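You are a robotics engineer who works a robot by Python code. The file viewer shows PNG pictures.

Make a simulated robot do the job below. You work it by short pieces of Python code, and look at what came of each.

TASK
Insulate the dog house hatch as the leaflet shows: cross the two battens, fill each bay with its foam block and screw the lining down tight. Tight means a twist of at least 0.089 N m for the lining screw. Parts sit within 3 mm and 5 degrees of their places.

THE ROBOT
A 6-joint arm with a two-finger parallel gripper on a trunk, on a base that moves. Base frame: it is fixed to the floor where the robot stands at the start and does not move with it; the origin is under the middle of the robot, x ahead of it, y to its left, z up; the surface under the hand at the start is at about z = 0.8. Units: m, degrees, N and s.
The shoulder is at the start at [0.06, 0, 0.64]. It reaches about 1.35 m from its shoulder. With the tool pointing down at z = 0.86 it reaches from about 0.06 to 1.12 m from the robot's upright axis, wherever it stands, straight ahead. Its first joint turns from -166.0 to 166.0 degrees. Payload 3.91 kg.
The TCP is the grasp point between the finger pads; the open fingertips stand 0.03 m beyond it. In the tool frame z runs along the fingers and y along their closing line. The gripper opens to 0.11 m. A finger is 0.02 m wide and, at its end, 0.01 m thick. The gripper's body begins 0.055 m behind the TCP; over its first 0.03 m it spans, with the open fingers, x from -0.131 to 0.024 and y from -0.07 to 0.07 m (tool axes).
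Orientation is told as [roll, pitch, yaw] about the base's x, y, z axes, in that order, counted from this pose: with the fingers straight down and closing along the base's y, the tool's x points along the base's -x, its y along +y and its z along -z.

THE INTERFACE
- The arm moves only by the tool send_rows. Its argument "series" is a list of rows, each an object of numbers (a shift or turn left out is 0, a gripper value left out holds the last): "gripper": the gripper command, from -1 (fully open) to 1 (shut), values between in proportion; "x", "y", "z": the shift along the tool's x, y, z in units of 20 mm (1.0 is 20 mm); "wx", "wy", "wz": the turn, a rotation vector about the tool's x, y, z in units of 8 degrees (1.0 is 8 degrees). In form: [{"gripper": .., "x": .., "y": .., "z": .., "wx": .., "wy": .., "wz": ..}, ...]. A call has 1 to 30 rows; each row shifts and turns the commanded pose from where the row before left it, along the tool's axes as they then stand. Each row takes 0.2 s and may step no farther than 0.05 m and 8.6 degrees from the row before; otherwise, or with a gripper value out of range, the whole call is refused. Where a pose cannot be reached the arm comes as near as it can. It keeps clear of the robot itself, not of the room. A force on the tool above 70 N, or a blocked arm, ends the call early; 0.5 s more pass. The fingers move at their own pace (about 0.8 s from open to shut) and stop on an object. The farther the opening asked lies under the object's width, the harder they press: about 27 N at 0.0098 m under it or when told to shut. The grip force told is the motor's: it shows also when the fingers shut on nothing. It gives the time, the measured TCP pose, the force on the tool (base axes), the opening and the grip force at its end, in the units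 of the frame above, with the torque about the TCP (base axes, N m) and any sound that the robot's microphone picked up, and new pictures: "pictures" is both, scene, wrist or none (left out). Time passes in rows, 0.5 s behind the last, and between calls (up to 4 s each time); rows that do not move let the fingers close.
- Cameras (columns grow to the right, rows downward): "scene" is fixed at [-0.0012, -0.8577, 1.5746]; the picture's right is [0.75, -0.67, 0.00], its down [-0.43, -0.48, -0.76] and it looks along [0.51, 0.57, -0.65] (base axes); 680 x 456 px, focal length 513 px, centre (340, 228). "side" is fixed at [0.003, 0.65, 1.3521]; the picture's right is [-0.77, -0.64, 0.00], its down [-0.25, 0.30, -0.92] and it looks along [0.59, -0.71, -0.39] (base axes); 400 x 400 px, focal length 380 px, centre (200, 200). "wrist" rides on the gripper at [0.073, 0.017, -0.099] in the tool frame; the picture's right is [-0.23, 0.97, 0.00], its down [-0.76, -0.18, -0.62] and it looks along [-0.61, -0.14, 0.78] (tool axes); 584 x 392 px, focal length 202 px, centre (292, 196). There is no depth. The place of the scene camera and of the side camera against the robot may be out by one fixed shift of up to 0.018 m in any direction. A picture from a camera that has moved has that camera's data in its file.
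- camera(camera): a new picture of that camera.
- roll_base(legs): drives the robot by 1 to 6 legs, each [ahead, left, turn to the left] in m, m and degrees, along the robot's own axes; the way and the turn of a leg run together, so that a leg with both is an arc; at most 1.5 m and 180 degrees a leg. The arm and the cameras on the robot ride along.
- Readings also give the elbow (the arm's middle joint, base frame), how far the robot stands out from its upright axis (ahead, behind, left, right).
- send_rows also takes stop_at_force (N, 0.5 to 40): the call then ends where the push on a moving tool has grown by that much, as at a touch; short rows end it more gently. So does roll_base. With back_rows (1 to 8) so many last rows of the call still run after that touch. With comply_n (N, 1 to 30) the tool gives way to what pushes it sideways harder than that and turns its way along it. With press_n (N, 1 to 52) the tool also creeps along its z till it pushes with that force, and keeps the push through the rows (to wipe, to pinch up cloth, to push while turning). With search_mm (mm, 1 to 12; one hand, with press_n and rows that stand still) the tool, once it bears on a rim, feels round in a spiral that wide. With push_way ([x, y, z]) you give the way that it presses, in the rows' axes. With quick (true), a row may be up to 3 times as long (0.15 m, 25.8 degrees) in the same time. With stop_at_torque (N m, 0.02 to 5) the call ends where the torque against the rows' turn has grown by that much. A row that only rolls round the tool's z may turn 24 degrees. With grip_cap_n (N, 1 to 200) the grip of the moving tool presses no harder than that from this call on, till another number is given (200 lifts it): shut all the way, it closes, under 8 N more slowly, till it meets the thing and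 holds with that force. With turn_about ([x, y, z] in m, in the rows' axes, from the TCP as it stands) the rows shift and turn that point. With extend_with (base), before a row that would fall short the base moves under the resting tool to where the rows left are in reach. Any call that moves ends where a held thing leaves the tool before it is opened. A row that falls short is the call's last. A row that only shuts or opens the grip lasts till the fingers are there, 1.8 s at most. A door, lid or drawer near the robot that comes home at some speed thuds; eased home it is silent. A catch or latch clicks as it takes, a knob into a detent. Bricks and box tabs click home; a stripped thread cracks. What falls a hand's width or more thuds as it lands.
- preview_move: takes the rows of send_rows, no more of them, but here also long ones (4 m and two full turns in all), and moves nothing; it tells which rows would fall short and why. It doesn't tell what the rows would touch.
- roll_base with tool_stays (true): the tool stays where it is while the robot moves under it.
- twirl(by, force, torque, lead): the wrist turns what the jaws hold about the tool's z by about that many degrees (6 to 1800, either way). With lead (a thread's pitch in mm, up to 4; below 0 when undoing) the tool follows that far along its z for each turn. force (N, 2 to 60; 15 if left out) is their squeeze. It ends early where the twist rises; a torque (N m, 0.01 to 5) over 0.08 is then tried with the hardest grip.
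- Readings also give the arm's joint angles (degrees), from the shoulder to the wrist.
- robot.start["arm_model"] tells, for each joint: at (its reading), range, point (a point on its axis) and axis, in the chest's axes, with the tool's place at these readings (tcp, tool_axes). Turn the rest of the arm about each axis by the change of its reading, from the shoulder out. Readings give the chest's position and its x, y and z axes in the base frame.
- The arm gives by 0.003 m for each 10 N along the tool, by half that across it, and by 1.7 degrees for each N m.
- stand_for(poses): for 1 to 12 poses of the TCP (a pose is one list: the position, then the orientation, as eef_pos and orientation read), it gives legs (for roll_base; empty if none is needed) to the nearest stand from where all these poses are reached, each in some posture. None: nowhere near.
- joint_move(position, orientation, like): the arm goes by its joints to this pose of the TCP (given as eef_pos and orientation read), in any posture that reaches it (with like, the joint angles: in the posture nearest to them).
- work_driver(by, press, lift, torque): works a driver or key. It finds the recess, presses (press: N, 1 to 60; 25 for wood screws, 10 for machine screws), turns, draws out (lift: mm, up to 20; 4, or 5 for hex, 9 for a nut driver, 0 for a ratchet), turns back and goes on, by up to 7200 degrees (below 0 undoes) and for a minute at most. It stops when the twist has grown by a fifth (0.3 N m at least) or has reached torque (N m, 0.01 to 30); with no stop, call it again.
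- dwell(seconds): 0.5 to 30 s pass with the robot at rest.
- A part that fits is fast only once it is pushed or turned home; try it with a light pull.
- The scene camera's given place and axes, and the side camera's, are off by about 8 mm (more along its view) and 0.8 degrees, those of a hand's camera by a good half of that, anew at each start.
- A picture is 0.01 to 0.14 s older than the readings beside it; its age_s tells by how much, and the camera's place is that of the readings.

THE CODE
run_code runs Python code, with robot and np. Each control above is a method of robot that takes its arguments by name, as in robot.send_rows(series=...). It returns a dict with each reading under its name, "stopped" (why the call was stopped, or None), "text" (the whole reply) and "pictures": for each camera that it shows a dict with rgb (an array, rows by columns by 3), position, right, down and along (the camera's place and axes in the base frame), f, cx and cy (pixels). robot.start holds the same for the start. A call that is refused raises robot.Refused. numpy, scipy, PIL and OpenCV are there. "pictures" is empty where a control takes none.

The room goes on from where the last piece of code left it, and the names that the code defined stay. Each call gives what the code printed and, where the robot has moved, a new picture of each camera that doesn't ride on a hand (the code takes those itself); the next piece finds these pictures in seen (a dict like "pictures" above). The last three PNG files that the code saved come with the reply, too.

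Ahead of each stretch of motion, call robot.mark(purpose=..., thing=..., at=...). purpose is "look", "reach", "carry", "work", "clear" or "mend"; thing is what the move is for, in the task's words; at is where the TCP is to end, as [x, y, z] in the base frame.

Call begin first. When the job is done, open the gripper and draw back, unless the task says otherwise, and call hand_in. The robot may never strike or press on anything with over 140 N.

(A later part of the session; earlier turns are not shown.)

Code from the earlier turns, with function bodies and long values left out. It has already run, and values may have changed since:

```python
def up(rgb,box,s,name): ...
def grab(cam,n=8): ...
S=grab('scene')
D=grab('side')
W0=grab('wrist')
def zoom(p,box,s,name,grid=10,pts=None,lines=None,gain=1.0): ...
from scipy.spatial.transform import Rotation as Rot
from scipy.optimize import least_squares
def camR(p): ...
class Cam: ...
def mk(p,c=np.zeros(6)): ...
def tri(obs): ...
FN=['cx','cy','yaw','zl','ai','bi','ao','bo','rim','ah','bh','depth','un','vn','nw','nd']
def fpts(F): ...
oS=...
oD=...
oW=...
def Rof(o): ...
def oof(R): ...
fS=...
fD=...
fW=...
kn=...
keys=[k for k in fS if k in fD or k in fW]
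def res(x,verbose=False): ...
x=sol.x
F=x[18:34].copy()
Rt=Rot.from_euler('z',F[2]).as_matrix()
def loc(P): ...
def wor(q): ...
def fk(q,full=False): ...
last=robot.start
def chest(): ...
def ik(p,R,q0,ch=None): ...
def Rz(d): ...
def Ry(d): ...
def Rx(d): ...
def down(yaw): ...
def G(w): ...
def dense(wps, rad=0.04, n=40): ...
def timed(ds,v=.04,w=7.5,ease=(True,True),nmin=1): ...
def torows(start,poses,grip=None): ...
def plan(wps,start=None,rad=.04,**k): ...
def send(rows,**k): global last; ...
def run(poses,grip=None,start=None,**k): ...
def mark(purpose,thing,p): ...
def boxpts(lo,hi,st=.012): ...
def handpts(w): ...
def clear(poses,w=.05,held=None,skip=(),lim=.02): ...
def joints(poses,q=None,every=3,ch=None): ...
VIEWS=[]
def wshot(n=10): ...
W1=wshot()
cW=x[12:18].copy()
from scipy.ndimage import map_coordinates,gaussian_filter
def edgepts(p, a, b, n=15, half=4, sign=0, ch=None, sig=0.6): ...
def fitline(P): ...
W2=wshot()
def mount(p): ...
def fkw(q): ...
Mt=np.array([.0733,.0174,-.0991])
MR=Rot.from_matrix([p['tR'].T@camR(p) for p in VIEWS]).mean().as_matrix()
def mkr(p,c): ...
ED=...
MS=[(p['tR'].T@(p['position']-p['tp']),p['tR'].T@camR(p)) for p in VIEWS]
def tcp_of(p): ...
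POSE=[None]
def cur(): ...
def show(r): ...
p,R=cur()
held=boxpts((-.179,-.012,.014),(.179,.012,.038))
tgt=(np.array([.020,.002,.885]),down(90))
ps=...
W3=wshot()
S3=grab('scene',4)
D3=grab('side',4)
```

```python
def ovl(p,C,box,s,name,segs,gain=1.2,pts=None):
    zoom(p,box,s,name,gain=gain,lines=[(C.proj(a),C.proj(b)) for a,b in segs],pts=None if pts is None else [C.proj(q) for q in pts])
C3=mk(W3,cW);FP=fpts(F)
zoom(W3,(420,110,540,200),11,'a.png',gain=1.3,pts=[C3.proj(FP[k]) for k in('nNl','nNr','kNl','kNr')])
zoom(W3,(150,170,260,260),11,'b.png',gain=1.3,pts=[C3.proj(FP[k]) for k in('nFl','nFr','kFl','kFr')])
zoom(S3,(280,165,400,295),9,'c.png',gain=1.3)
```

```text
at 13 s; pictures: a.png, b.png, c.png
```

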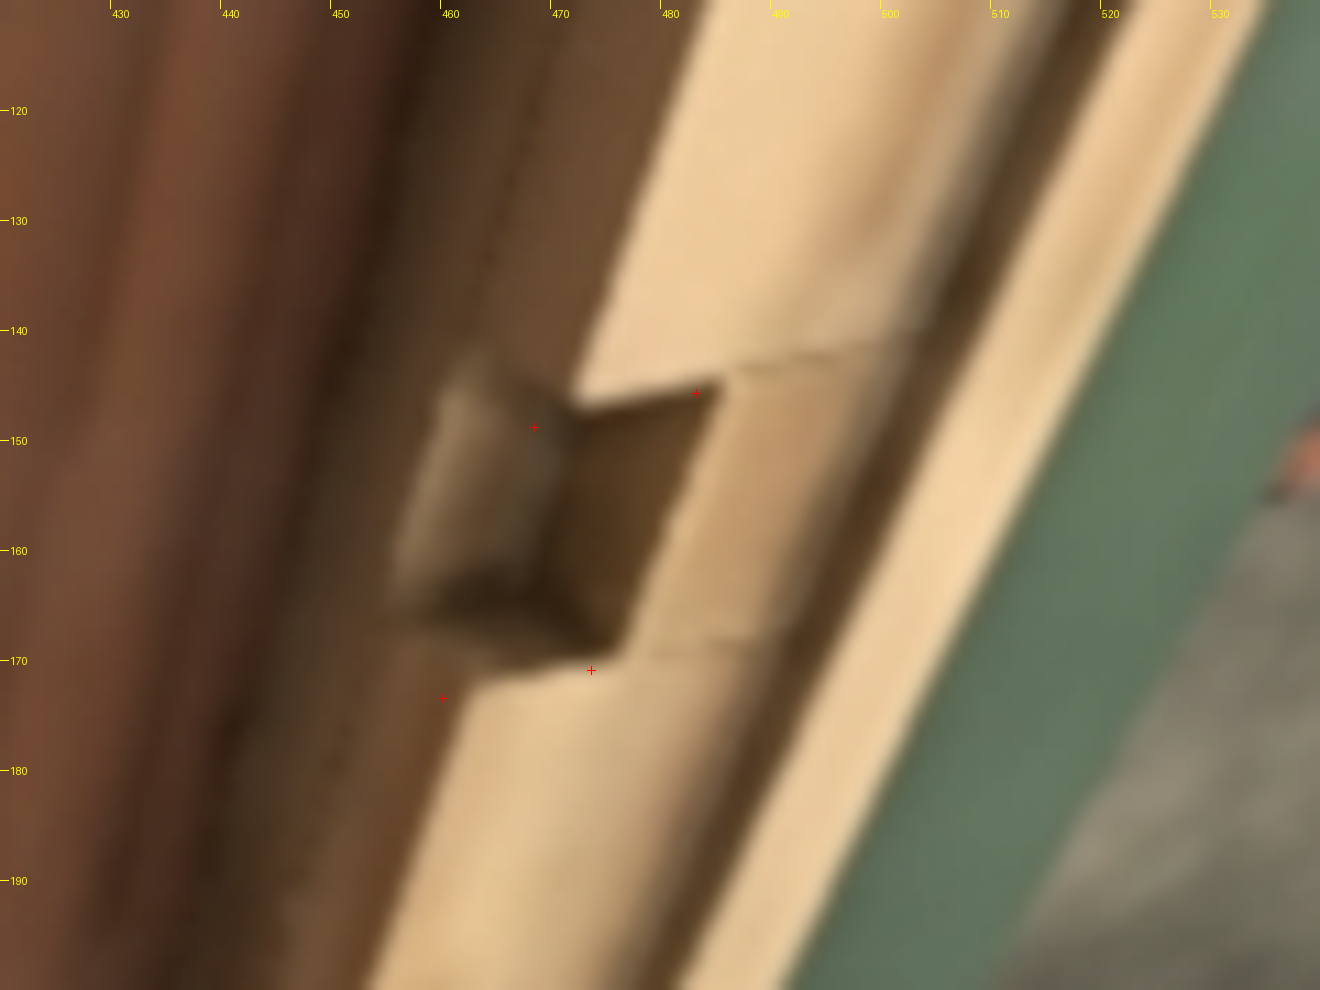

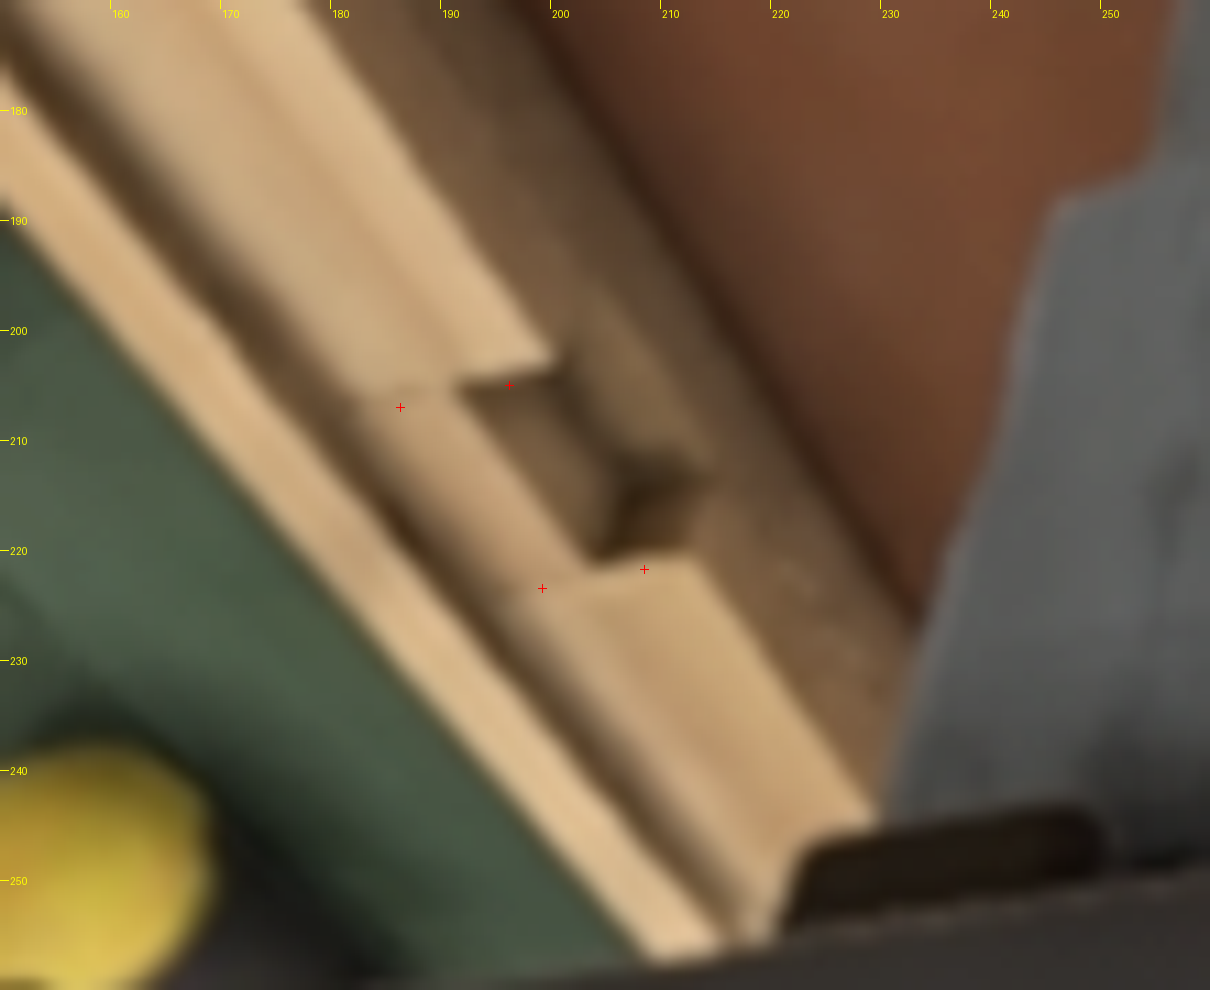

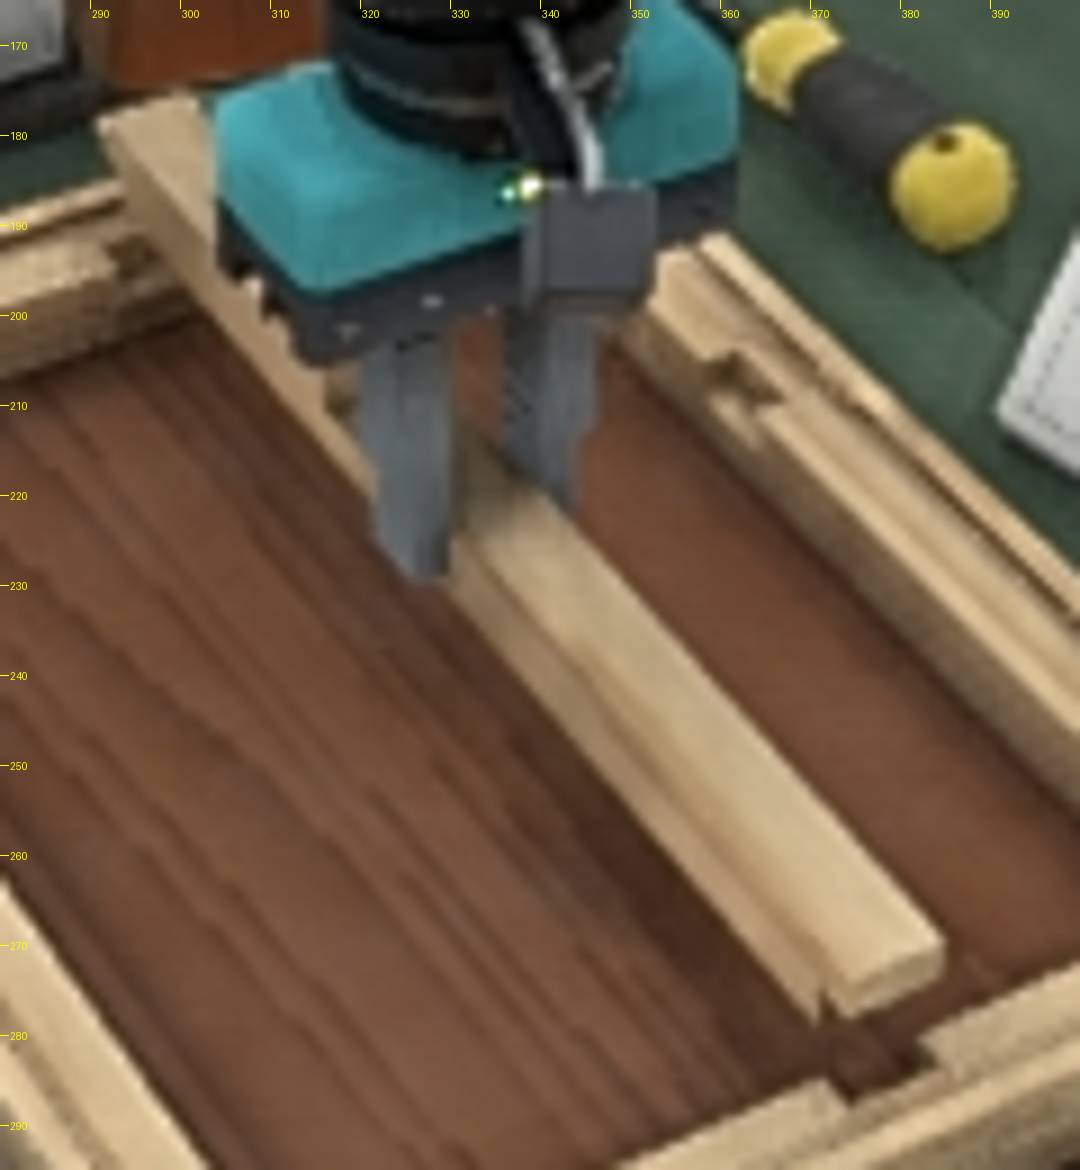

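```python
class BA:
    def __init__(s): s.v={};s.prior={};s.terms=[]
    def add(s,n,val,sig=None,mean=None):
        s.v[n]=np.atleast_1d(np.array(val,float))
        if sig is not None: s.prior[n]=(s.v[n].copy() if mean is None else np.array(mean,float),np.array(sig,float))
    def unpack(s,x,names):
        d=dict(s.v);i=0
        for n in names: k=len(s.v[n]);d[n]=x[i:i+k];i+=k
        return d
    def solve(s,names=None,loss='soft_l1'):
        names=names or list(s.v)
        def f(x):
            d=s.unpack(x,names);d['_c']={}
            return np.concatenate([np.ravel(t(d)) for _,t in s.terms]+[(d[n]-m)/g for n,(m,g) in s.prior.items() if n in names])
        r=least_squares(f,np.concatenate([s.v[n] for n in names]),loss=loss,f_scale=1.5,x_scale='jac',max_nfev=40)
        s.v=s.unpack(r.x,names);cov=np.linalg.pinv(r.jac.T@r.jac);s.sd=s.unpack(np.sqrt(np.diag(cov)),names);return r.cost
    def report(s,lim=2):
        d=dict(s.v);d['_c']={}
        for n,t in s.terms:
            e=np.ravel(t(d))
            if np.sqrt((e**2).mean())>lim: print('  ',n,e.round(1) if len(e)<4 else (e.mean().round(1),e.std().round(1)))
PIC={'S':S,'D':D,'W0':W0,'W1':W1,'W2':W2,'W3':W3,'S3':S3,'D3':D3}
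def camof(d,n):
    c=d.setdefault('_c',{})
    if n not in c:
        if n[0]=='W': c[n]=mk(PIC[n],d['cW']+d.get('e'+n,0))
        else: c[n]=mk(PIC[n],d['c'+n[0]])
    return c[n]
def fp(d):
    c=d.setdefault('_c',{})
    if 'fp' not in c:
        c['fp']=fpts(d['F']);G_=d['F'].copy();G_[6:8]-=d['rw'][0];q=fpts(G_)
        for k in('NL','NR','FL','FR'): c['fp']['r'+k]=q['o'+k]
    return c['fp']
B=BA()
B.add('cS',x[0:6],[.014]*3+[.012]*3,np.zeros(6));B.add('cD',x[6:12],[.014]*3+[.012]*3,np.zeros(6));B.add('cW',cW,[.004]*3+[.008]*3,np.zeros(6))
B.add('F',F,.02);B.add('rw',.008,.005)
for c in'SDW': B.add('bias'+c,.1,.2)
for n in('W0','W1','W2','W3'): B.add('e'+n,np.zeros(6),[.0002]*3+[.0005]*3)
def ptterm(view,getP,uv,sig,name):
    B.terms.append((view+':'+name,lambda d:(camof(d,view).proj(getP(d))-uv)/sig))
def lineterm(view,getAB,E,sig,name,sgn=0):
    # sgn=+1: brighter on the +normal side (normal = left-hand turn of a->b in the picture)
    def t(d):
        C=camof(d,view);a,b=getAB(d);n=np.cross(C.R.T@(a-C.t),C.R.T@(b-C.t));n=n/np.hypot(n[0],n[1])
        e=n[0]*(E[:,0]-C.cx)+n[1]*(E[:,1]-C.cy)+n[2]*C.f
        return (e+sgn*d['bias'+view[0]][0])/sig
    B.terms.append((view+':'+name,t))
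for v_,o in(('S',oS),('D',oD),('W0',oW),('W3',dict(nNr=(471.9,147.4),kNr=(485.9,144.3),nNl=(462.9,172.2),kNl=(476.7,169.8),nFr=(201.0,203.0),kFr=(190.8,204.7),nFl=(212.7,220.5),kFl=(203.8,222.0))),
            ('W1',dict(hFL=(202.3,237.3),hNL=(52.2,263.8),nLn=(132.2,254.8),nLf=(147.2,253.2),oNL=(27.3,262.5),iNL=(64.5,267.0),iFL=(199.8,244.5)))):
    for k,uv in o.items():
        if k=='bNL': continue
        ptterm(v_,lambda d,k=k:fp(d)[k],np.array(uv),.25 if k[0]=='h' else .5,k)
fW1=dict(f2d=(26.5,163.0),tip=(239.7,136.0))
fD.pop('f2d',None);fW.pop('f2d',None);fW1.pop('f2d');fS.pop('f2d',None)
for k,P in zip(keys,x[34:].reshape(-1,3)):
    if k in('f2d','b1c','b1d'): continue
    B.add('P'+k,P)
    for v_,o in(('S',fS),('D',fD),('W0',fW),('W1',fW1)):
        if k in o: ptterm(v_,lambda d,k=k:d['P'+k],np.array(o[k]),.6,k)
def tw(n): p,R=tcp_of(PIC[n]);return wor(p),Rt@R
for c,q,uv in kn:
    p,R=tw('W0');ptterm({'W':'W0'}.get(c,c),lambda d,P=p+R@q:P,np.array(uv),1.3,'finger')
# long batten at rest: u at v=.3, slope, half width, top z, lap centre, lap half
B.add('b1',[.2862,.017,.012,.824,.249,.0125],[.01,.05,.002,.004,.01,.002])
Rt0=Rt.copy();O0=np.array([F[0],F[1],0])
def w0(q): return Rt0@np.asarray(q,float)+O0
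def b1line(d,s_):
    u,k,h,z,_,_=d['b1'];return w0((u+s_*h+k*.1,.4,z)),w0((u+s_*h-k*.2,.1,z))
def b1lap(d,s_):
    u,k,h,z,v,hw=d['b1'];return w0((u-.01,v+s_*hw+k*.01,z)),w0((u+.01,v+s_*hw-k*.01,z))
def autoline(view,getAB,f0,f1,name,n=10,half=2.5,sig=.35,ch=None,sign=0):
    d=dict(B.v);C=camof(d,view);a,b=getAB(d);pa,pb=C.proj(a+(b-a)*f0),C.proj(a+(b-a)*f1)
    return pxline(view,getAB,pa,pb,name,n,half,sig,ch,sign)
def pxline(view,getAB,pa,pb,name,n=10,half=2.5,sig=.35,ch=None,sign=0):
    E=edgepts(PIC[view],pa,pb,n,half,sign,ch)
    d=dict(B.v);C=camof(d,view);a,b=getAB(d);nn=np.cross(C.R.T@(a-C.t),C.R.T@(b-C.t));nn=nn[:2]/np.hypot(nn[0],nn[1])
    g=PIC[view]['rgb'].mean(2);smp=lambda Q:map_coordinates(g,[Q[:,1]-.5,Q[:,0]-.5],order=1,mode='nearest').mean()
    sgn=np.sign(smp(E+1.5*nn)-smp(E-1.5*nn))
    lineterm(view,getAB,E,sig*np.sqrt(n/5),name,sgn);return E
for v_,a,b,s_ in(('W1',(245,10),(286,155),-1),('W1',(282,10),(309,153),1),('W1',(294,186),(308,237),-1),('W1',(316,183),(326,236),1),('W0',(273,212.3),(314,211.3),1),('W0',(332,210.9),(394,209.4),1),('W0',(333,203),(390,201.3),-1),('S',(338,116.5),(371,144.5),1),('S',(381,153),(402,171),1),('S',(332,119.5),(363,146.7),-1)):
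    pxline(v_,lambda d,s_=s_:b1line(d,s_),a,b,'b1edge%d'%s_)
for v_,a,b,s_ in(('W1',(290,161.5),(308,158),1),('W1',(296,179.5),(312,177),-1),('W2',(293,214.5),(311,212),1),('W2',(297,236.5),(315,233.5),-1)):
    pxline(v_,lambda d,s_=s_:b1lap(d,s_),a,b,'lap',n=5)
for v_,a,b,s_ in(('W2',(214,10),(264,150),-1),('W2',(276,10),(305,142),1)): pxline(v_,lambda d,s_=s_:b1line(d,s_),a,b,'b1edge',sig=1.0,half=4)
print(B.solve());B.report()
def fe(k1,k2): return lambda d:(fp(d)[k1],fp(d)[k2])
print(B.v['cW'],dict(zip(FN,B.v['F'].round(4))))
```

```text
56.207102572432106
   D:hFR [2.1 2.6]
   W2:lap (np.float64(-0.9), np.float64(2.4))
[-0.001  -0.0021  0.0039 -0.0035  0.0005  0.0048] {'cx': np.float64(0.5136), 'cy': np.float64(-0.2214), 'yaw': np.float64(-0.1833), 'zl': np.float64(0.8282), 'ai': np.float64(0.12), 'bi': np.float64(0.1701), 'ao': np.float64(0.1503), 'bo': np.float64(0.2004), 'rim': np.float64(0.0055), 'ah': np.float64(0.1316), 'bh': np.float64(0.1817), 'depth': np.float64(0.0258), 'un': np.float64(0.0204), 'vn': np.float64(0.0455), 'nw': np.float64(0.0243), 'nd': np.float64(0.0105)}
at 13 s; pictures: none, as the robot has not moved
```

```python
EL=[('S','iNL','iFL',.05,.5),('S','iNL','iFL',.7,.95),('S','iFL','iFR',.45,.95),('S','iFL','iFR',.04,.28),('S','iNR','iFR',.05,.5),('S','iNR','iFR',.68,.93),('S','iNL','iNR',.45,.95),('S','iNL','iNR',.1,.3),
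 ('S','oNL','oFL',.05,.95),('S','oFL','oFR',.05,.95),('S','oNR','oFR',.05,.95),('S','oNL','oNR',.05,.95),
 ('D','oFL','oFR',.3,.95),('D','oFR','oNR',.05,.95),('D','iNL','iNR',.45,.9),('D','iNL','iFL',.05,.5),('D','iFL','iFR',.45,.95),('D','iNR','iFR',.05,.5),
 ('W0','oFL','oFR',.05,.95),('W0','oFL','oNL',.05,.55),('W0','oFR','oNR',.05,.5),('W0','iFL','iFR',.03,.3),('W0','iFL','iFR',.45,.95),('W0','iFL','iNL',.03,.33),('W0','iFL','iNL',.5,.68),('W0','iFR','iNR',.03,.33),('W0','iFR','iNR',.5,.68),
 ('W0','rFL','rFR',.05,.95),('W0','rFR','rNR',.05,.5),
 ('W1','iNL','iFL',.05,.5),('W1','iNL','iFL',.7,.95),('W1','oNL','oFL',.05,.9),('W1','oNL','oNR',.03,.3),('W1','iNL','iNR',.03,.2),
 ('W3','iNR','iNL',.26,.57),('W3','iNR','iNL',.7,.85),('W3','iFR','iFL',.26,.57),('W3','iFR','iFL',.7,.78),('W3','oNR','oNL',.3,.78),('W3','oFR','oFL',.3,.75),('W3','rNR','rNL',.3,.78),('W3','rFR','rFL',.3,.75)]
n0=len(B.terms)
for it in range(2):
    B.terms=B.terms[:n0]
    for v_,a,b,f0,f1 in EL: autoline(v_,fe(a,b),f0,f1,a+b,half=2 if v_!='W3' else 3,sig=.25,ch=(1,0,0))
    print(B.solve())
B.report()
def summ():
    print('cW',B.v['cW'],B.sd.get('cW'));print(dict(zip(FN,[float(a) for a in B.v['F'].round(4)])),B.sd['F'][:4],'rw',B.v['rw'],[B.v['bias'+c] for c in'SDW'])
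summ();print(B.v['b1'],[B.v['e'+n] for n in('W0','W1','W2','W3')])
```

```text
240.73762579491034
221.6794395640725
   D:hFR [2.6 3.1]
   W2:lap (np.float64(-0.9), np.float64(2.4))
   D:oFLoFR (np.float64(1.0), np.float64(2.2))
   W1:iNLiFL (np.float64(-1.8), np.float64(2.2))
   W3:iNRiNL (np.float64(0.4), np.float64(3.7))
   W3:oNRoNL (np.float64(-0.8), np.float64(2.7))
   W3:rNRrNL (np.float64(0.0), np.float64(3.7))
cW [-0.001  -0.0024  0.0031 -0.0047  0.0008  0.0052] [0.0008 0.0006 0.0008 0.0008 0.002  0.0024]
{'cx': 0.5135, 'cy': -0.2212, 'yaw': -0.1836, 'zl': 0.8282, 'ai': 0.1205, 'bi': 0.1701, 'ao': 0.151, 'bo': 0.2008, 'rim': 0.0051, 'ah': 0.1316, 'bh': 0.1819, 'depth': 0.0256, 'un': 0.02, 'vn': 0.0453, 'nw': 0.0244, 'nd': 0.0104} [0.0005 0.0006 0.003  0.0009] rw [0.0084] [array([0.0495]), array([0.0625]), array([0.1252])]
[0.2859 0.0192 0.0123 0.823  0.2493 0.0126] [array([ 0.0002, -0.0002,  0.    ,  0.0008,  0.0003,  0.0006]), array([ 0.0001,  0.0005,  0.0001, -0.0006,  0.0003,  0.0001]), array([-0.0001, -0.0003,  0.    ,  0.0002, -0.0001, -0.    ]), array([-0.0003,  0.0001, -0.0001, -0.0003, -0.0006, -0.0008])]
at 13 s; pictures: none, as the robot has not moved
```

```python
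d=dict(B.v)
for n,t in B.terms:
    if n.startswith('W3:') and len(n)>8 or n in('W2:lap','W1:iNLiFL'): print(n,np.ravel(t(d)).round(1))
for a,b in(((515,5),(474,140)),((580,15),(492,200)),((5,25),(200,240)),((60,5),(195,195))):
    E=edgepts(W3,a,b,12,5);c,dd=fitline(E);print(((E-c)@[-dd[1],dd[0]]).round(2))
E=edgepts(W3,(140,268),(455,221),14,4);c,dd=fitline(E);print(((E-c)@[-dd[1],dd[0]]).round(2))
```

```text
W2:lap [-5.7  0.1 -0.   0.7  0.5]
W2:lap [1.  0.3 0.1 0.3 0.4]
W1:iNLiFL [ 0.7  0.4  0.4  0.7  0.7  0.4 -0.2  0.1  0.1  0.1]
W1:iNLiFL [-5.6 -5.6 -4.4 -0.8 -0.2 -0.5 -0.5 -0.5 -0.2  0.1]
W3:iNRiNL [-7.7  0.4  4.3  7.7 -0.3  0.3 -0.  -0.1  0.2 -0.4]
W3:iNRiNL [ 0.1 -0.2 -0.2 -0.2 -0.3  0.   0.   0.  -0.3 -0. ]
W3:iFRiFL [0.7 0.7 1.  0.8 0.5 0.2 0.8 0.2 0.2 0.2]
W3:iFRiFL [-0.1 -0.1  0.2  0.5  0.5  0.5  0.5  0.5  0.5  0.2]
W3:oNRoNL [-4.1 -4.5 -2.4 -4.6  2.6  1.6  1.8  0.7  0.6  0.2]
W3:oFRoFL [-1.3 -1.6 -1.2 -1.2 -1.1 -0.5 -0.8 -0.7 -0.7 -0.3]
W3:rNRrNL [-8.6  7.2  2.4  0.1  0.6  0.1  0.  -0.3 -0.6 -0.9]
W3:rFRrFL [ 0.  -0.  -0.  -0.  -0.3 -0.1 -0.1 -0.1 -0.1 -0.1]
[ 0.31 -0.13 -0.07 -0.01 -0.05 -0.1  -0.04 -0.08 -0.02  0.04  0.1   0.06]
[-0.05  0.1   0.05 -0.2  -0.04  0.11  0.06 -0.09  0.06  0.11 -0.03 -0.08]
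[-1.84 -1.16 -0.48  0.09  0.77  1.45  2.02  2.6   3.37 -3.45 -2.37 -1.  ]
[-0.17  0.02  0.1  -0.02  0.07  0.15  0.03  0.02 -0.2  -0.02 -0.03  0.05]
[ 0.37  0.44  0.82  0.19 -1.03 -0.86  0.52  0.49 -0.83 -3.05  1.02  1.1  -0.33  1.15]
at 13 s; pictures: none, as the robot has not moved
```

```python
def updmount():
    global Mt,MR
    U=[MS[0]]
    for m in MS[1:]:
        if np.abs(m[0]-U[-1][0]).max()>1e-5: U.append(m)
    Mt=np.mean([m[0] for m in U],0);MR=Rot.from_matrix([m[1] for m in U]).mean().as_matrix();print('mount',Mt,len(U))
updmount()
def autoline(view,getAB,f0,f1,name,n=10,half=2.5,sig=.35,ch=None,sign=0):
    d=dict(B.v);C=camof(d,view);a,b=getAB(d);fs=np.linspace(f0,f1,200);Q=C.proj(a+(b-a)*fs[:,None]);H,Wd=PIC[view]['rgb'].shape[:2]
    ok=(Q[:,0]>5)&(Q[:,0]<Wd-5)&(Q[:,1]>5)&(Q[:,1]<H-5)
    if ok.sum()<10: return None
    return pxline(view,getAB,Q[ok][0],Q[ok][-1],name,n,half,sig,ch,sign)
def pxline(view,getAB,pa,pb,name,n=10,half=2.5,sig=.35,ch=None,sign=0):
    E=edgepts(PIC[view],pa,pb,n,half,sign,ch)
    while len(E)>3:
        c,dd=fitline(E);e=np.abs((E-c)@[-dd[1],dd[0]])
        if e.max()<.5: break
        E=np.delete(E,e.argmax(),0)
    d=dict(B.v);C=camof(d,view);a,b=getAB(d);nn=np.cross(C.R.T@(a-C.t),C.R.T@(b-C.t));nn=nn[:2]/np.hypot(nn[0],nn[1])
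    g=PIC[view]['rgb'].mean(2);smp=lambda Q:map_coordinates(g,[Q[:,1]-.5,Q[:,0]-.5],order=1,mode='nearest').mean()
    sgn=np.sign(smp(E+1.5*nn)-smp(E-1.5*nn))
    lineterm(view,getAB,E,sig*np.sqrt(n/5),name,sgn);return E
B.terms=B.terms[:n0]
EL=[e for e in EL if e[:4]!=('W1','iNL','iFL',.7)]
for v_,a,b,f0,f1 in EL: autoline(v_,fe(a,b),f0,f1,a+b,half=2 if v_!='W3' else 3,sig=.25,ch=(1,0,0))
# held batten in the tool frame: x of lap, y, z top, yaw, pitch, half length, lap offset from the middle
B.add('h1',[-.043,0,.014,0,0,.1795],[.005,.0002,.003,.002,.02,.003])
def heldpt(d,view,q,par='h1'):
    h=d[par];p,R=tw(view)
    return p+R@(np.array([0,h[1],h[2]])+Rot.from_rotvec([0,h[4],h[3]]).as_matrix()@(np.array(q)+[h[0],0,0]))
hw=lambda d:d['b1'][2]
for a,b,s_ in(((214,10),(264,150),-1),((276,10),(305,142),1)):
    pxline('W3',lambda d,s_=s_:(heldpt(d,'W3',(0,s_*hw(d),0)),heldpt(d,'W3',(.1,s_*hw(d),0))),a,b,'held',half=4,ch=(0,1,0),sig=.25)
for a,b,s_ in(((294,214.5),(310,212),1),((298,236.5),(315,233.5),-1)):
    pxline('W3',lambda d,s_=s_:(heldpt(d,'W3',(s_*d['b1'][5],-.01,0)),heldpt(d,'W3',(s_*d['b1'][5],.01,0))),a,b,'heldlap',n=5)
def hend(d,e,s_): return heldpt(d,'W3',(d['F'][13]+e*d['h1'][5],s_*hw(d),0))
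for uv,e,s_ in(((290.6,178.3),-1,1),((301.3,175.3),-1,-1),((385.2,269.8),1,-1),((373.8,274.8),1,1)): ptterm('S3',lambda d,e=e,s_=s_:hend(d,e,s_),np.array(uv),.5,'heldend')
pxline('S3',lambda d:(hend(d,-1,-1),hend(d,1,-1)),(346,225),(382,266),'heldedge',half=2,ch=(0,1,0),sig=.25)
print(B.solve());B.report(1.5);summ();print(B.v['h1'],B.sd['h1'],B.v['b1'])
F=B.v['F'].copy();Rt=Rot.from_euler('z',F[2]).as_matrix();cW=B.v['cW'].copy()
POSE[0]=tcp_of(W3);print(cur()[0],oof(cur()[1]))
d=dict(B.v)
for e in(-1,1): print('end',loc(hend(d,e,0)))
print('lap',loc(heldpt(d,'W3',(0,0,0))))
```

```text
mount [ 0.0737  0.0177 -0.0989] 4
128.16866146989852
   D:hFR [2.9 3. ]
   W0:finger [2.2 0.8]
   W2:lap (np.float64(-1.0), np.float64(2.4))
   D:oFLoFR (np.float64(1.8), np.float64(2.4))
cW [-0.0014 -0.0023  0.0029 -0.0037  0.0016  0.0036] [0.0004 0.0005 0.0008 0.0007 0.0011 0.0014]
{'cx': 0.5137, 'cy': -0.2217, 'yaw': -0.1816, 'zl': 0.8285, 'ai': 0.1205, 'bi': 0.1703, 'ao': 0.1506, 'bo': 0.2007, 'rim': 0.0049, 'ah': 0.1315, 'bh': 0.182, 'depth': 0.0257, 'un': 0.0199, 'vn': 0.0453, 'nw': 0.0244, 'nd': 0.0103} [0.0003 0.0005 0.0017 0.0008] rw [0.0079] [array([0.0774]), array([0.0841]), array([0.2106])]
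[-0.0422 -0.      0.0144  0.0014 -0.0022  0.1796] [0.0008 0.0002 0.0009 0.0019 0.0045 0.0012] [0.2855 0.0173 0.0124 0.8227 0.2493 0.0127]
[0.0207 0.003  0.8829] [ 0.5196 -0.4595 89.5058]
end [0.0223 0.1795 0.8703]
end [ 0.0187 -0.1796  0.8667]
lap [0.021  0.0453 0.869 ]
at 13 s; pictures: none, as the robot has not moved
```

```python
def place_pose(hp,hR,P,Rw):
    # hp,hR: thing's pose in the tool; P,Rw: wanted pose of the thing (table frame)
    R=Rw@hR.T;return np.array(P)-R@hp,R
h=B.v['h1'];hp1=np.array([h[0]+F[13],h[1],h[2]]);hR1=Rot.from_rotvec([0,h[4],h[3]]).as_matrix()
def ends(hp,hR,L):
    p,R=cur();print('ends',[ (p+R@(hp+hR@[e*L,0,0])).round(4) for e in(-1,1)])
t1=place_pose(hp1,hR1,(F[12],0,.8565),down(90));print(t1[0],oof(t1[1]))
r=run(plan([t1],v=.015,nmin=3));ends(hp1,hR1,.18)
```

```text
[0.0199 0.0032 0.8708] [ 0.0001  0.1255 90.0783]
stop: None | t 14.1 | uvz [0.0206 0.0041 0.8708] (read [0.0213 0.0041 0.8715] ) rpy [-0.28 -0.08 90.59] | F [-0.8 -1.1 -1. ] T [0.02  0.004 0.02 ] | w 0.0231 27.4 | q [25.1, -5.0, 0.0, 116.4, 0.1, 68.1, -105.2]
ends [array([0.0191, 0.181 , 0.8571]), array([ 0.0223, -0.179 ,  0.8558])]
at 14 s; pictures: scene, side
```

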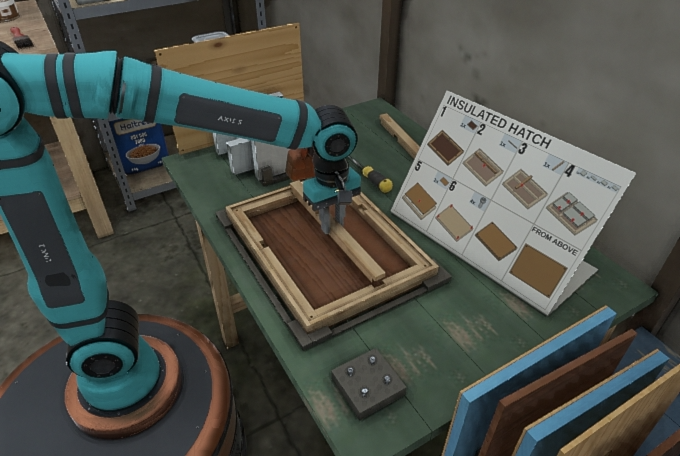

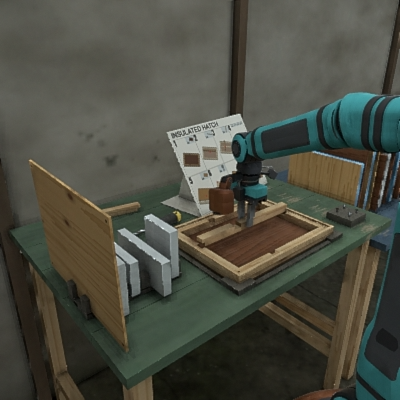

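```python
def dwell(s=.5):
    global last
    last=robot.dwell(seconds=s);show(last);return last
dwell(.5);ends(hp1,hR1,.18)
W4=wshot();PIC['W4']=W4;B.add('eW4',np.zeros(6),[.002]*3+[.02]*3)
for v_,a,b,f0,f1 in [('W4','iNR','iNL',.2,.57),('W4','iFR','iFL',.2,.57),('W4','oNR','oNL',.2,.7),('W4','oFR','oFL',.2,.68),('W4','rNR','rNL',.2,.7),('W4','rFR','rFL',.2,.68),('W4','nNr','kNr',.2,.8),('W4','nNl','kNl',.2,.8),('W4','nFr','kFr',.2,.8),('W4','nFl','kFl',.2,.8)]:
    autoline(v_,fe(a,b),f0,f1,a+b,half=3.5,sig=.25,ch=(1,0,0),n=10 if a[0]!='n' else 4)
B.solve(['eW4']);B.report(1.5);print(B.v['eW4'],B.sd['eW4'])
C=camof(dict(B.v),'W4');FP=fpts(F);print(loc(C.t),loc(mk(W4,cW).t))
zoom(W4,(0,0,584,300),2.4,'a.png',grid=20,gain=1.2,pts=[mk(W4,cW).proj(FP[k]) for k in FP if k[0] in 'nk'])
```

```text
stop: None | t 14.6 | uvz [0.0205 0.004  0.8708] (read [0.0213 0.0041 0.8715] ) rpy [-0.27 -0.07 90.59] | F [-0.5  0.1 -1. ] T [-0.006 -0.021  0.   ] | w 0.0231 26.9 | q [25.1, -5.0, 0.0, 116.4, 0.1, 68.1, -105.2]
   > mean force: [-0.24, 0.13, -1.14]
ends [array([0.019 , 0.1809, 0.8571]), array([ 0.0222, -0.1791,  0.8559])]
   D:hFR [2.9 3. ]
   W0:finger [2.2 0.8]
   W2:lap (np.float64(-1.0), np.float64(2.4))
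   D:oFLoFR (np.float64(1.8), np.float64(2.4))
   W4:nNrkNr (np.float64(-1.4), np.float64(0.7))
   W4:nNlkNl (np.float64(1.8), np.float64(0.5))
[ 0.0011 -0.0003 -0.0007  0.0011 -0.0016 -0.0001] [0.0003 0.0002 0.0001 0.001  0.001  0.0005]
[ 0.0033 -0.0707  0.9663] [ 0.0045 -0.0702  0.9659]
at 15 s; pictures: scene, side, a.png
```

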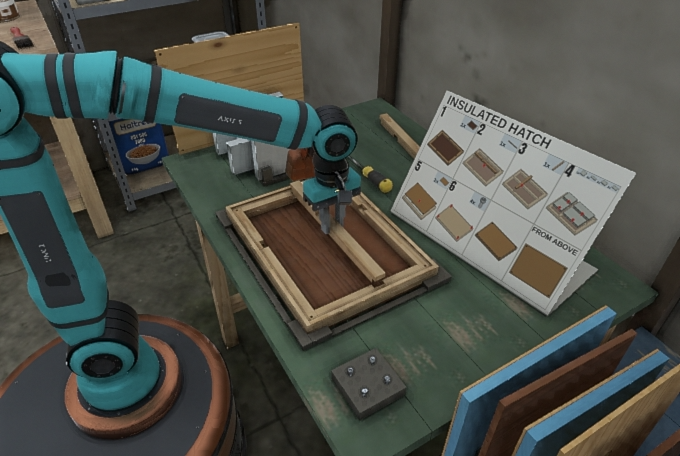

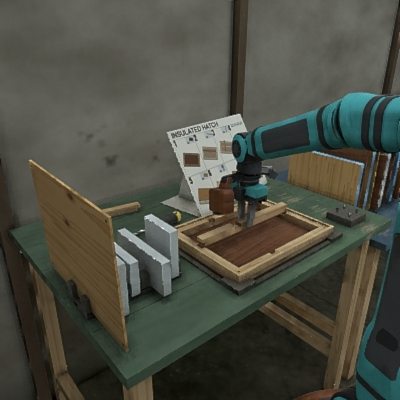

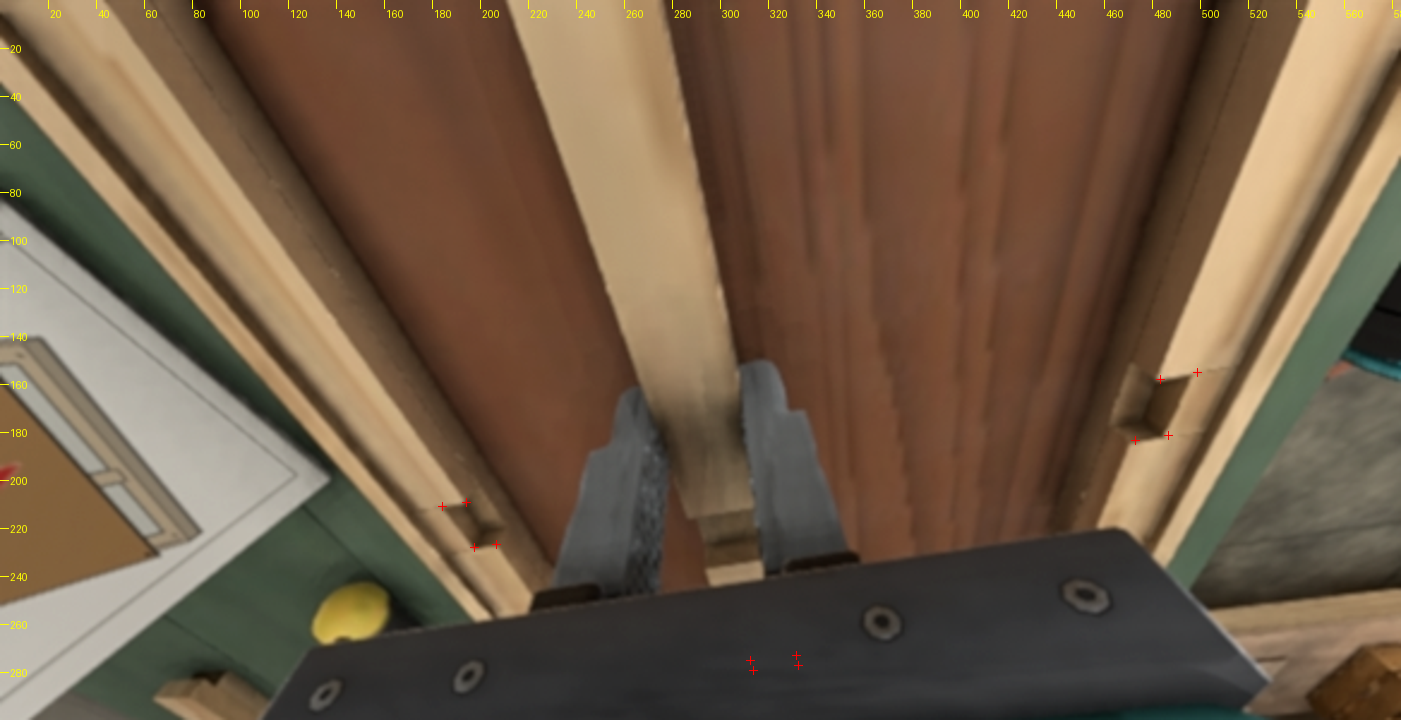

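```python
def tool_vis(n):
    p=PIC[n];C=camof(dict(B.v),n);C0=mk(p,B.v['cW']);tp,tR=tw(n)
    dR=C.R@C0.R.T;return loc(C.t+dR@(tp-C0.t)),Rt.T@dR@tR
for n in('W3','W4'):
    POSE[0]=tool_vis(n);print(cur()[0],oof(cur()[1]));ends(hp1,hR1,.18)
B.prior['eW3']=(np.zeros(6),np.array([.0007]*3+[.0015]*3))
for n in('W0','W1','W2','W4'): B.prior['e'+n]=(np.zeros(6),np.array([.0007]*3+[.0015]*3))
def tw(n,d=None):
    p,R=tcp_of(PIC[n]);tp,tR=wor(p),Rt@R
    if d is None: return tp,tR
    C=camof(d,n);C0=mk(PIC[n],d['cW']);dR=C.R@C0.R.T;return C.t+dR@(tp-C0.t),dR@tR
def heldpt(d,view,q,par='h1'):
    c=d.setdefault('_c',{})
    if 't'+view not in c: c['t'+view]=tw(view,d)
    h=d[par];p,R=c['t'+view]
    return p+R@(np.array([0,h[1],h[2]])+Rot.from_rotvec([0,h[4],h[3]]).as_matrix()@(np.array(q)+[h[0],0,0]))
PIC['S4']=grab('scene',4);PIC['D4']=grab('side',4)
zoom(PIC['S4'],(280,165,400,295),9,'a.png',gain=1.3)
zoom(PIC['D4'],(180,190,310,260),10,'b.png',gain=1.3)
```

```text
[0.021  0.0029 0.8831] [ 0.4816 -0.4627 89.5041]
ends [array([0.0226, 0.1799, 0.8705]), array([ 0.019 , -0.1801,  0.8668])]
[0.0194 0.0034 0.8711] [-0.3301  0.0099 90.5393]
ends [array([0.0181, 0.1803, 0.8571]), array([ 0.021 , -0.1797,  0.8564])]
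at 15 s; pictures: a.png, b.png
```

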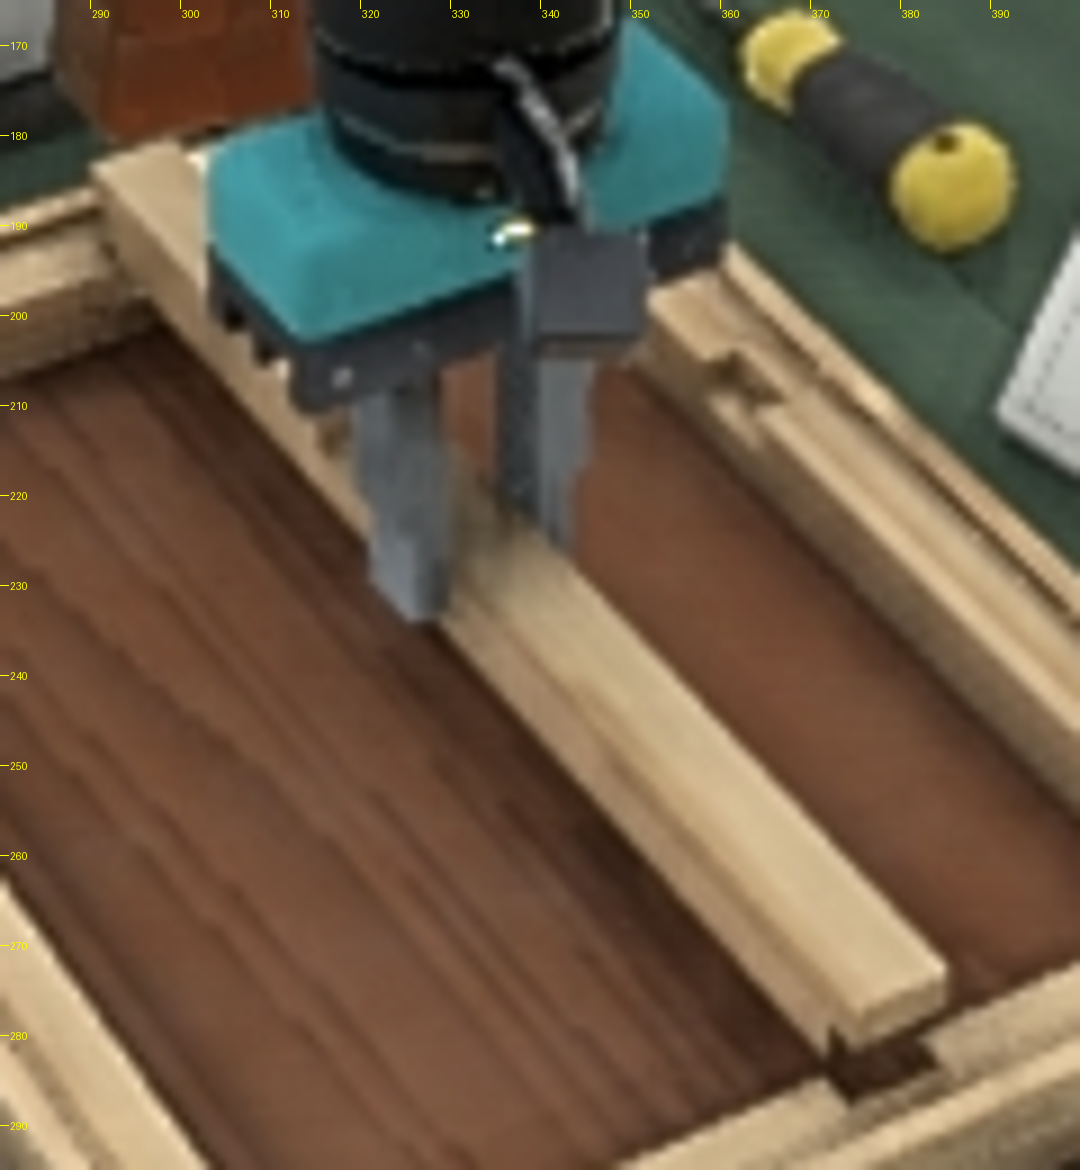

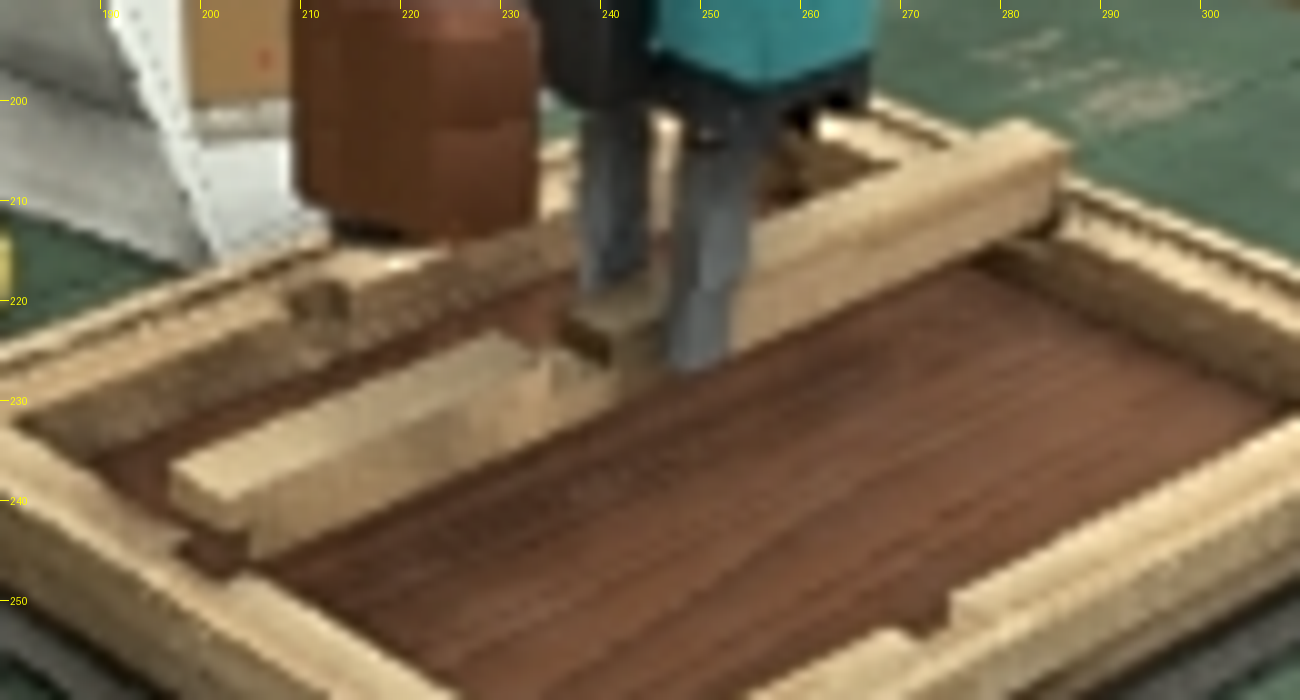

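```python
POSE[0]=tool_vis('W4')
t1=place_pose(hp1,hR1,(F[12],0,.8435),down(90))
r=run(plan([t1],v=.005,nmin=3),stop_at_force=5);ends(hp1,hR1,.18)
def visfit(n,edges,half=3.5):
    PIC[n]=wshot();B.add('e'+n,np.zeros(6),[.001]*3+[.002]*3);n0=len(B.terms)
    for it in range(2):
        B.terms=B.terms[:n0]
        for a,b,f0,f1 in edges: autoline(n,fe(a,b),f0,f1,a+b,half=half if it==0 else 2,sig=.25,ch=(1,0,0),n=10 if a[0]!='n' else 4)
        keep=B.terms;B.terms=B.terms[n0:];B.solve(['e'+n])
        if it: B.report(1.5)
        B.terms=keep
    POSE[0]=tool_vis(n);print('vis',cur()[0],oof(cur()[1]).round(2),B.v['e'+n])
EA=[('iNR','iNL',.2,.57),('iFR','iFL',.2,.57),('oNR','oNL',.2,.66),('oFR','oFL',.2,.64),('rNR','rNL',.2,.66),('rFR','rFL',.2,.64),('nNr','kNr',.2,.8),('nNl','kNl',.2,.8),('nFr','kFr',.2,.8),('nFl','kFl',.2,.8)]
visfit('W5',EA);ends(hp1,hR1,.18)
```

```text
stop: None | t 16.1 | uvz [0.0214 0.0049 0.8577] (read [0.0228 0.0035 0.8567] ) rpy [ 0.03  0.51 89.93] | F [-0.   0.2  0. ] T [ 0.02   0.004 -0.01 ] | w 0.0234 26.9 | q [24.8, -4.5, 0.0, 117.3, -0.6, 66.8, -104.0]
ends [array([0.0219, 0.1816, 0.8422]), array([ 0.021 , -0.1784,  0.8446])]
   W5:nNlkNl (np.float64(1.9), np.float64(0.5))
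vis [0.0206 0.0037 0.8575] [-0.    0.54 89.93] [ 0.0006 -0.0011 -0.0006  0.0004 -0.0004 -0.0005]
ends [array([0.021 , 0.1805, 0.8418]), array([ 0.0201, -0.1795,  0.8445])]
at 16 s; pictures: scene, side
```

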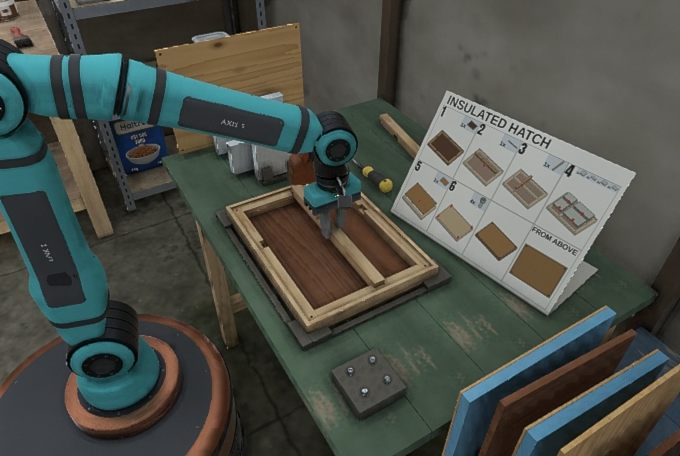

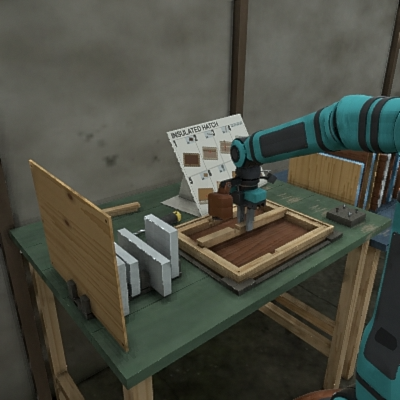

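```python
p,R=cur()
ps=[(p+[-.0007,-.0003,-.001],R)]+[(p+[-.0007,-.0003,-z],R) for z in(.003,.006,.009,.012,.0145,.016)]
r=run(ps,stop_at_force=8);ends(hp1,hR1,.18)
```

```text
stop: None | t 17.8 | uvz [0.022  0.0041 0.8429] (read [0.0218 0.0035 0.8443] ) rpy [ 0.01  0.96 90.12] | F [-0.5  1.1  1.5] T [-0.308  0.015  0.04 ] | w 0.0234 27.0 | q [24.7, -4.1, 0.0, 118.5, -1.0, 65.1, -104.0]
ends [array([0.0218, 0.1807, 0.826 ]), array([ 0.0221, -0.1793,  0.8313])]
at 18 s; pictures: scene, side
```

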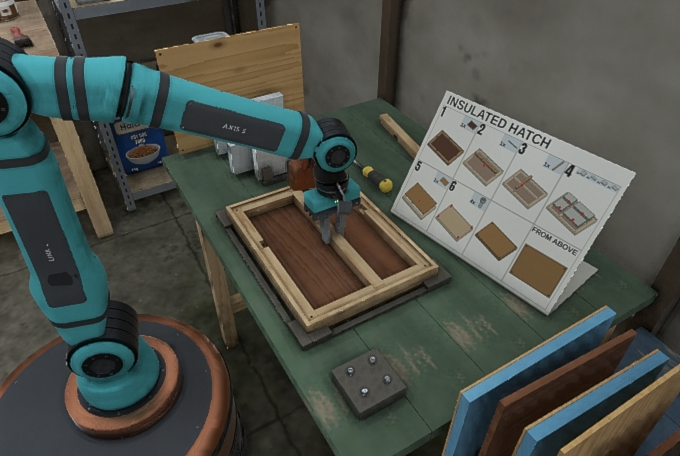

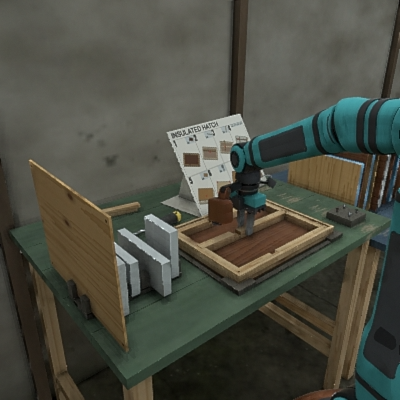

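```python
S5=grab('scene',4);D5=grab('side',4);W6=wshot()
zoom(S5,(280,175,410,305),9,'a.png',gain=1.3)
zoom(D5,(180,190,310,260),10,'b.png',gain=1.3)
zoom(W6,(0,0,584,300),2.4,'c.png',grid=20,gain=1.2)
```

```text
at 18 s; pictures: a.png, b.png, c.png
```

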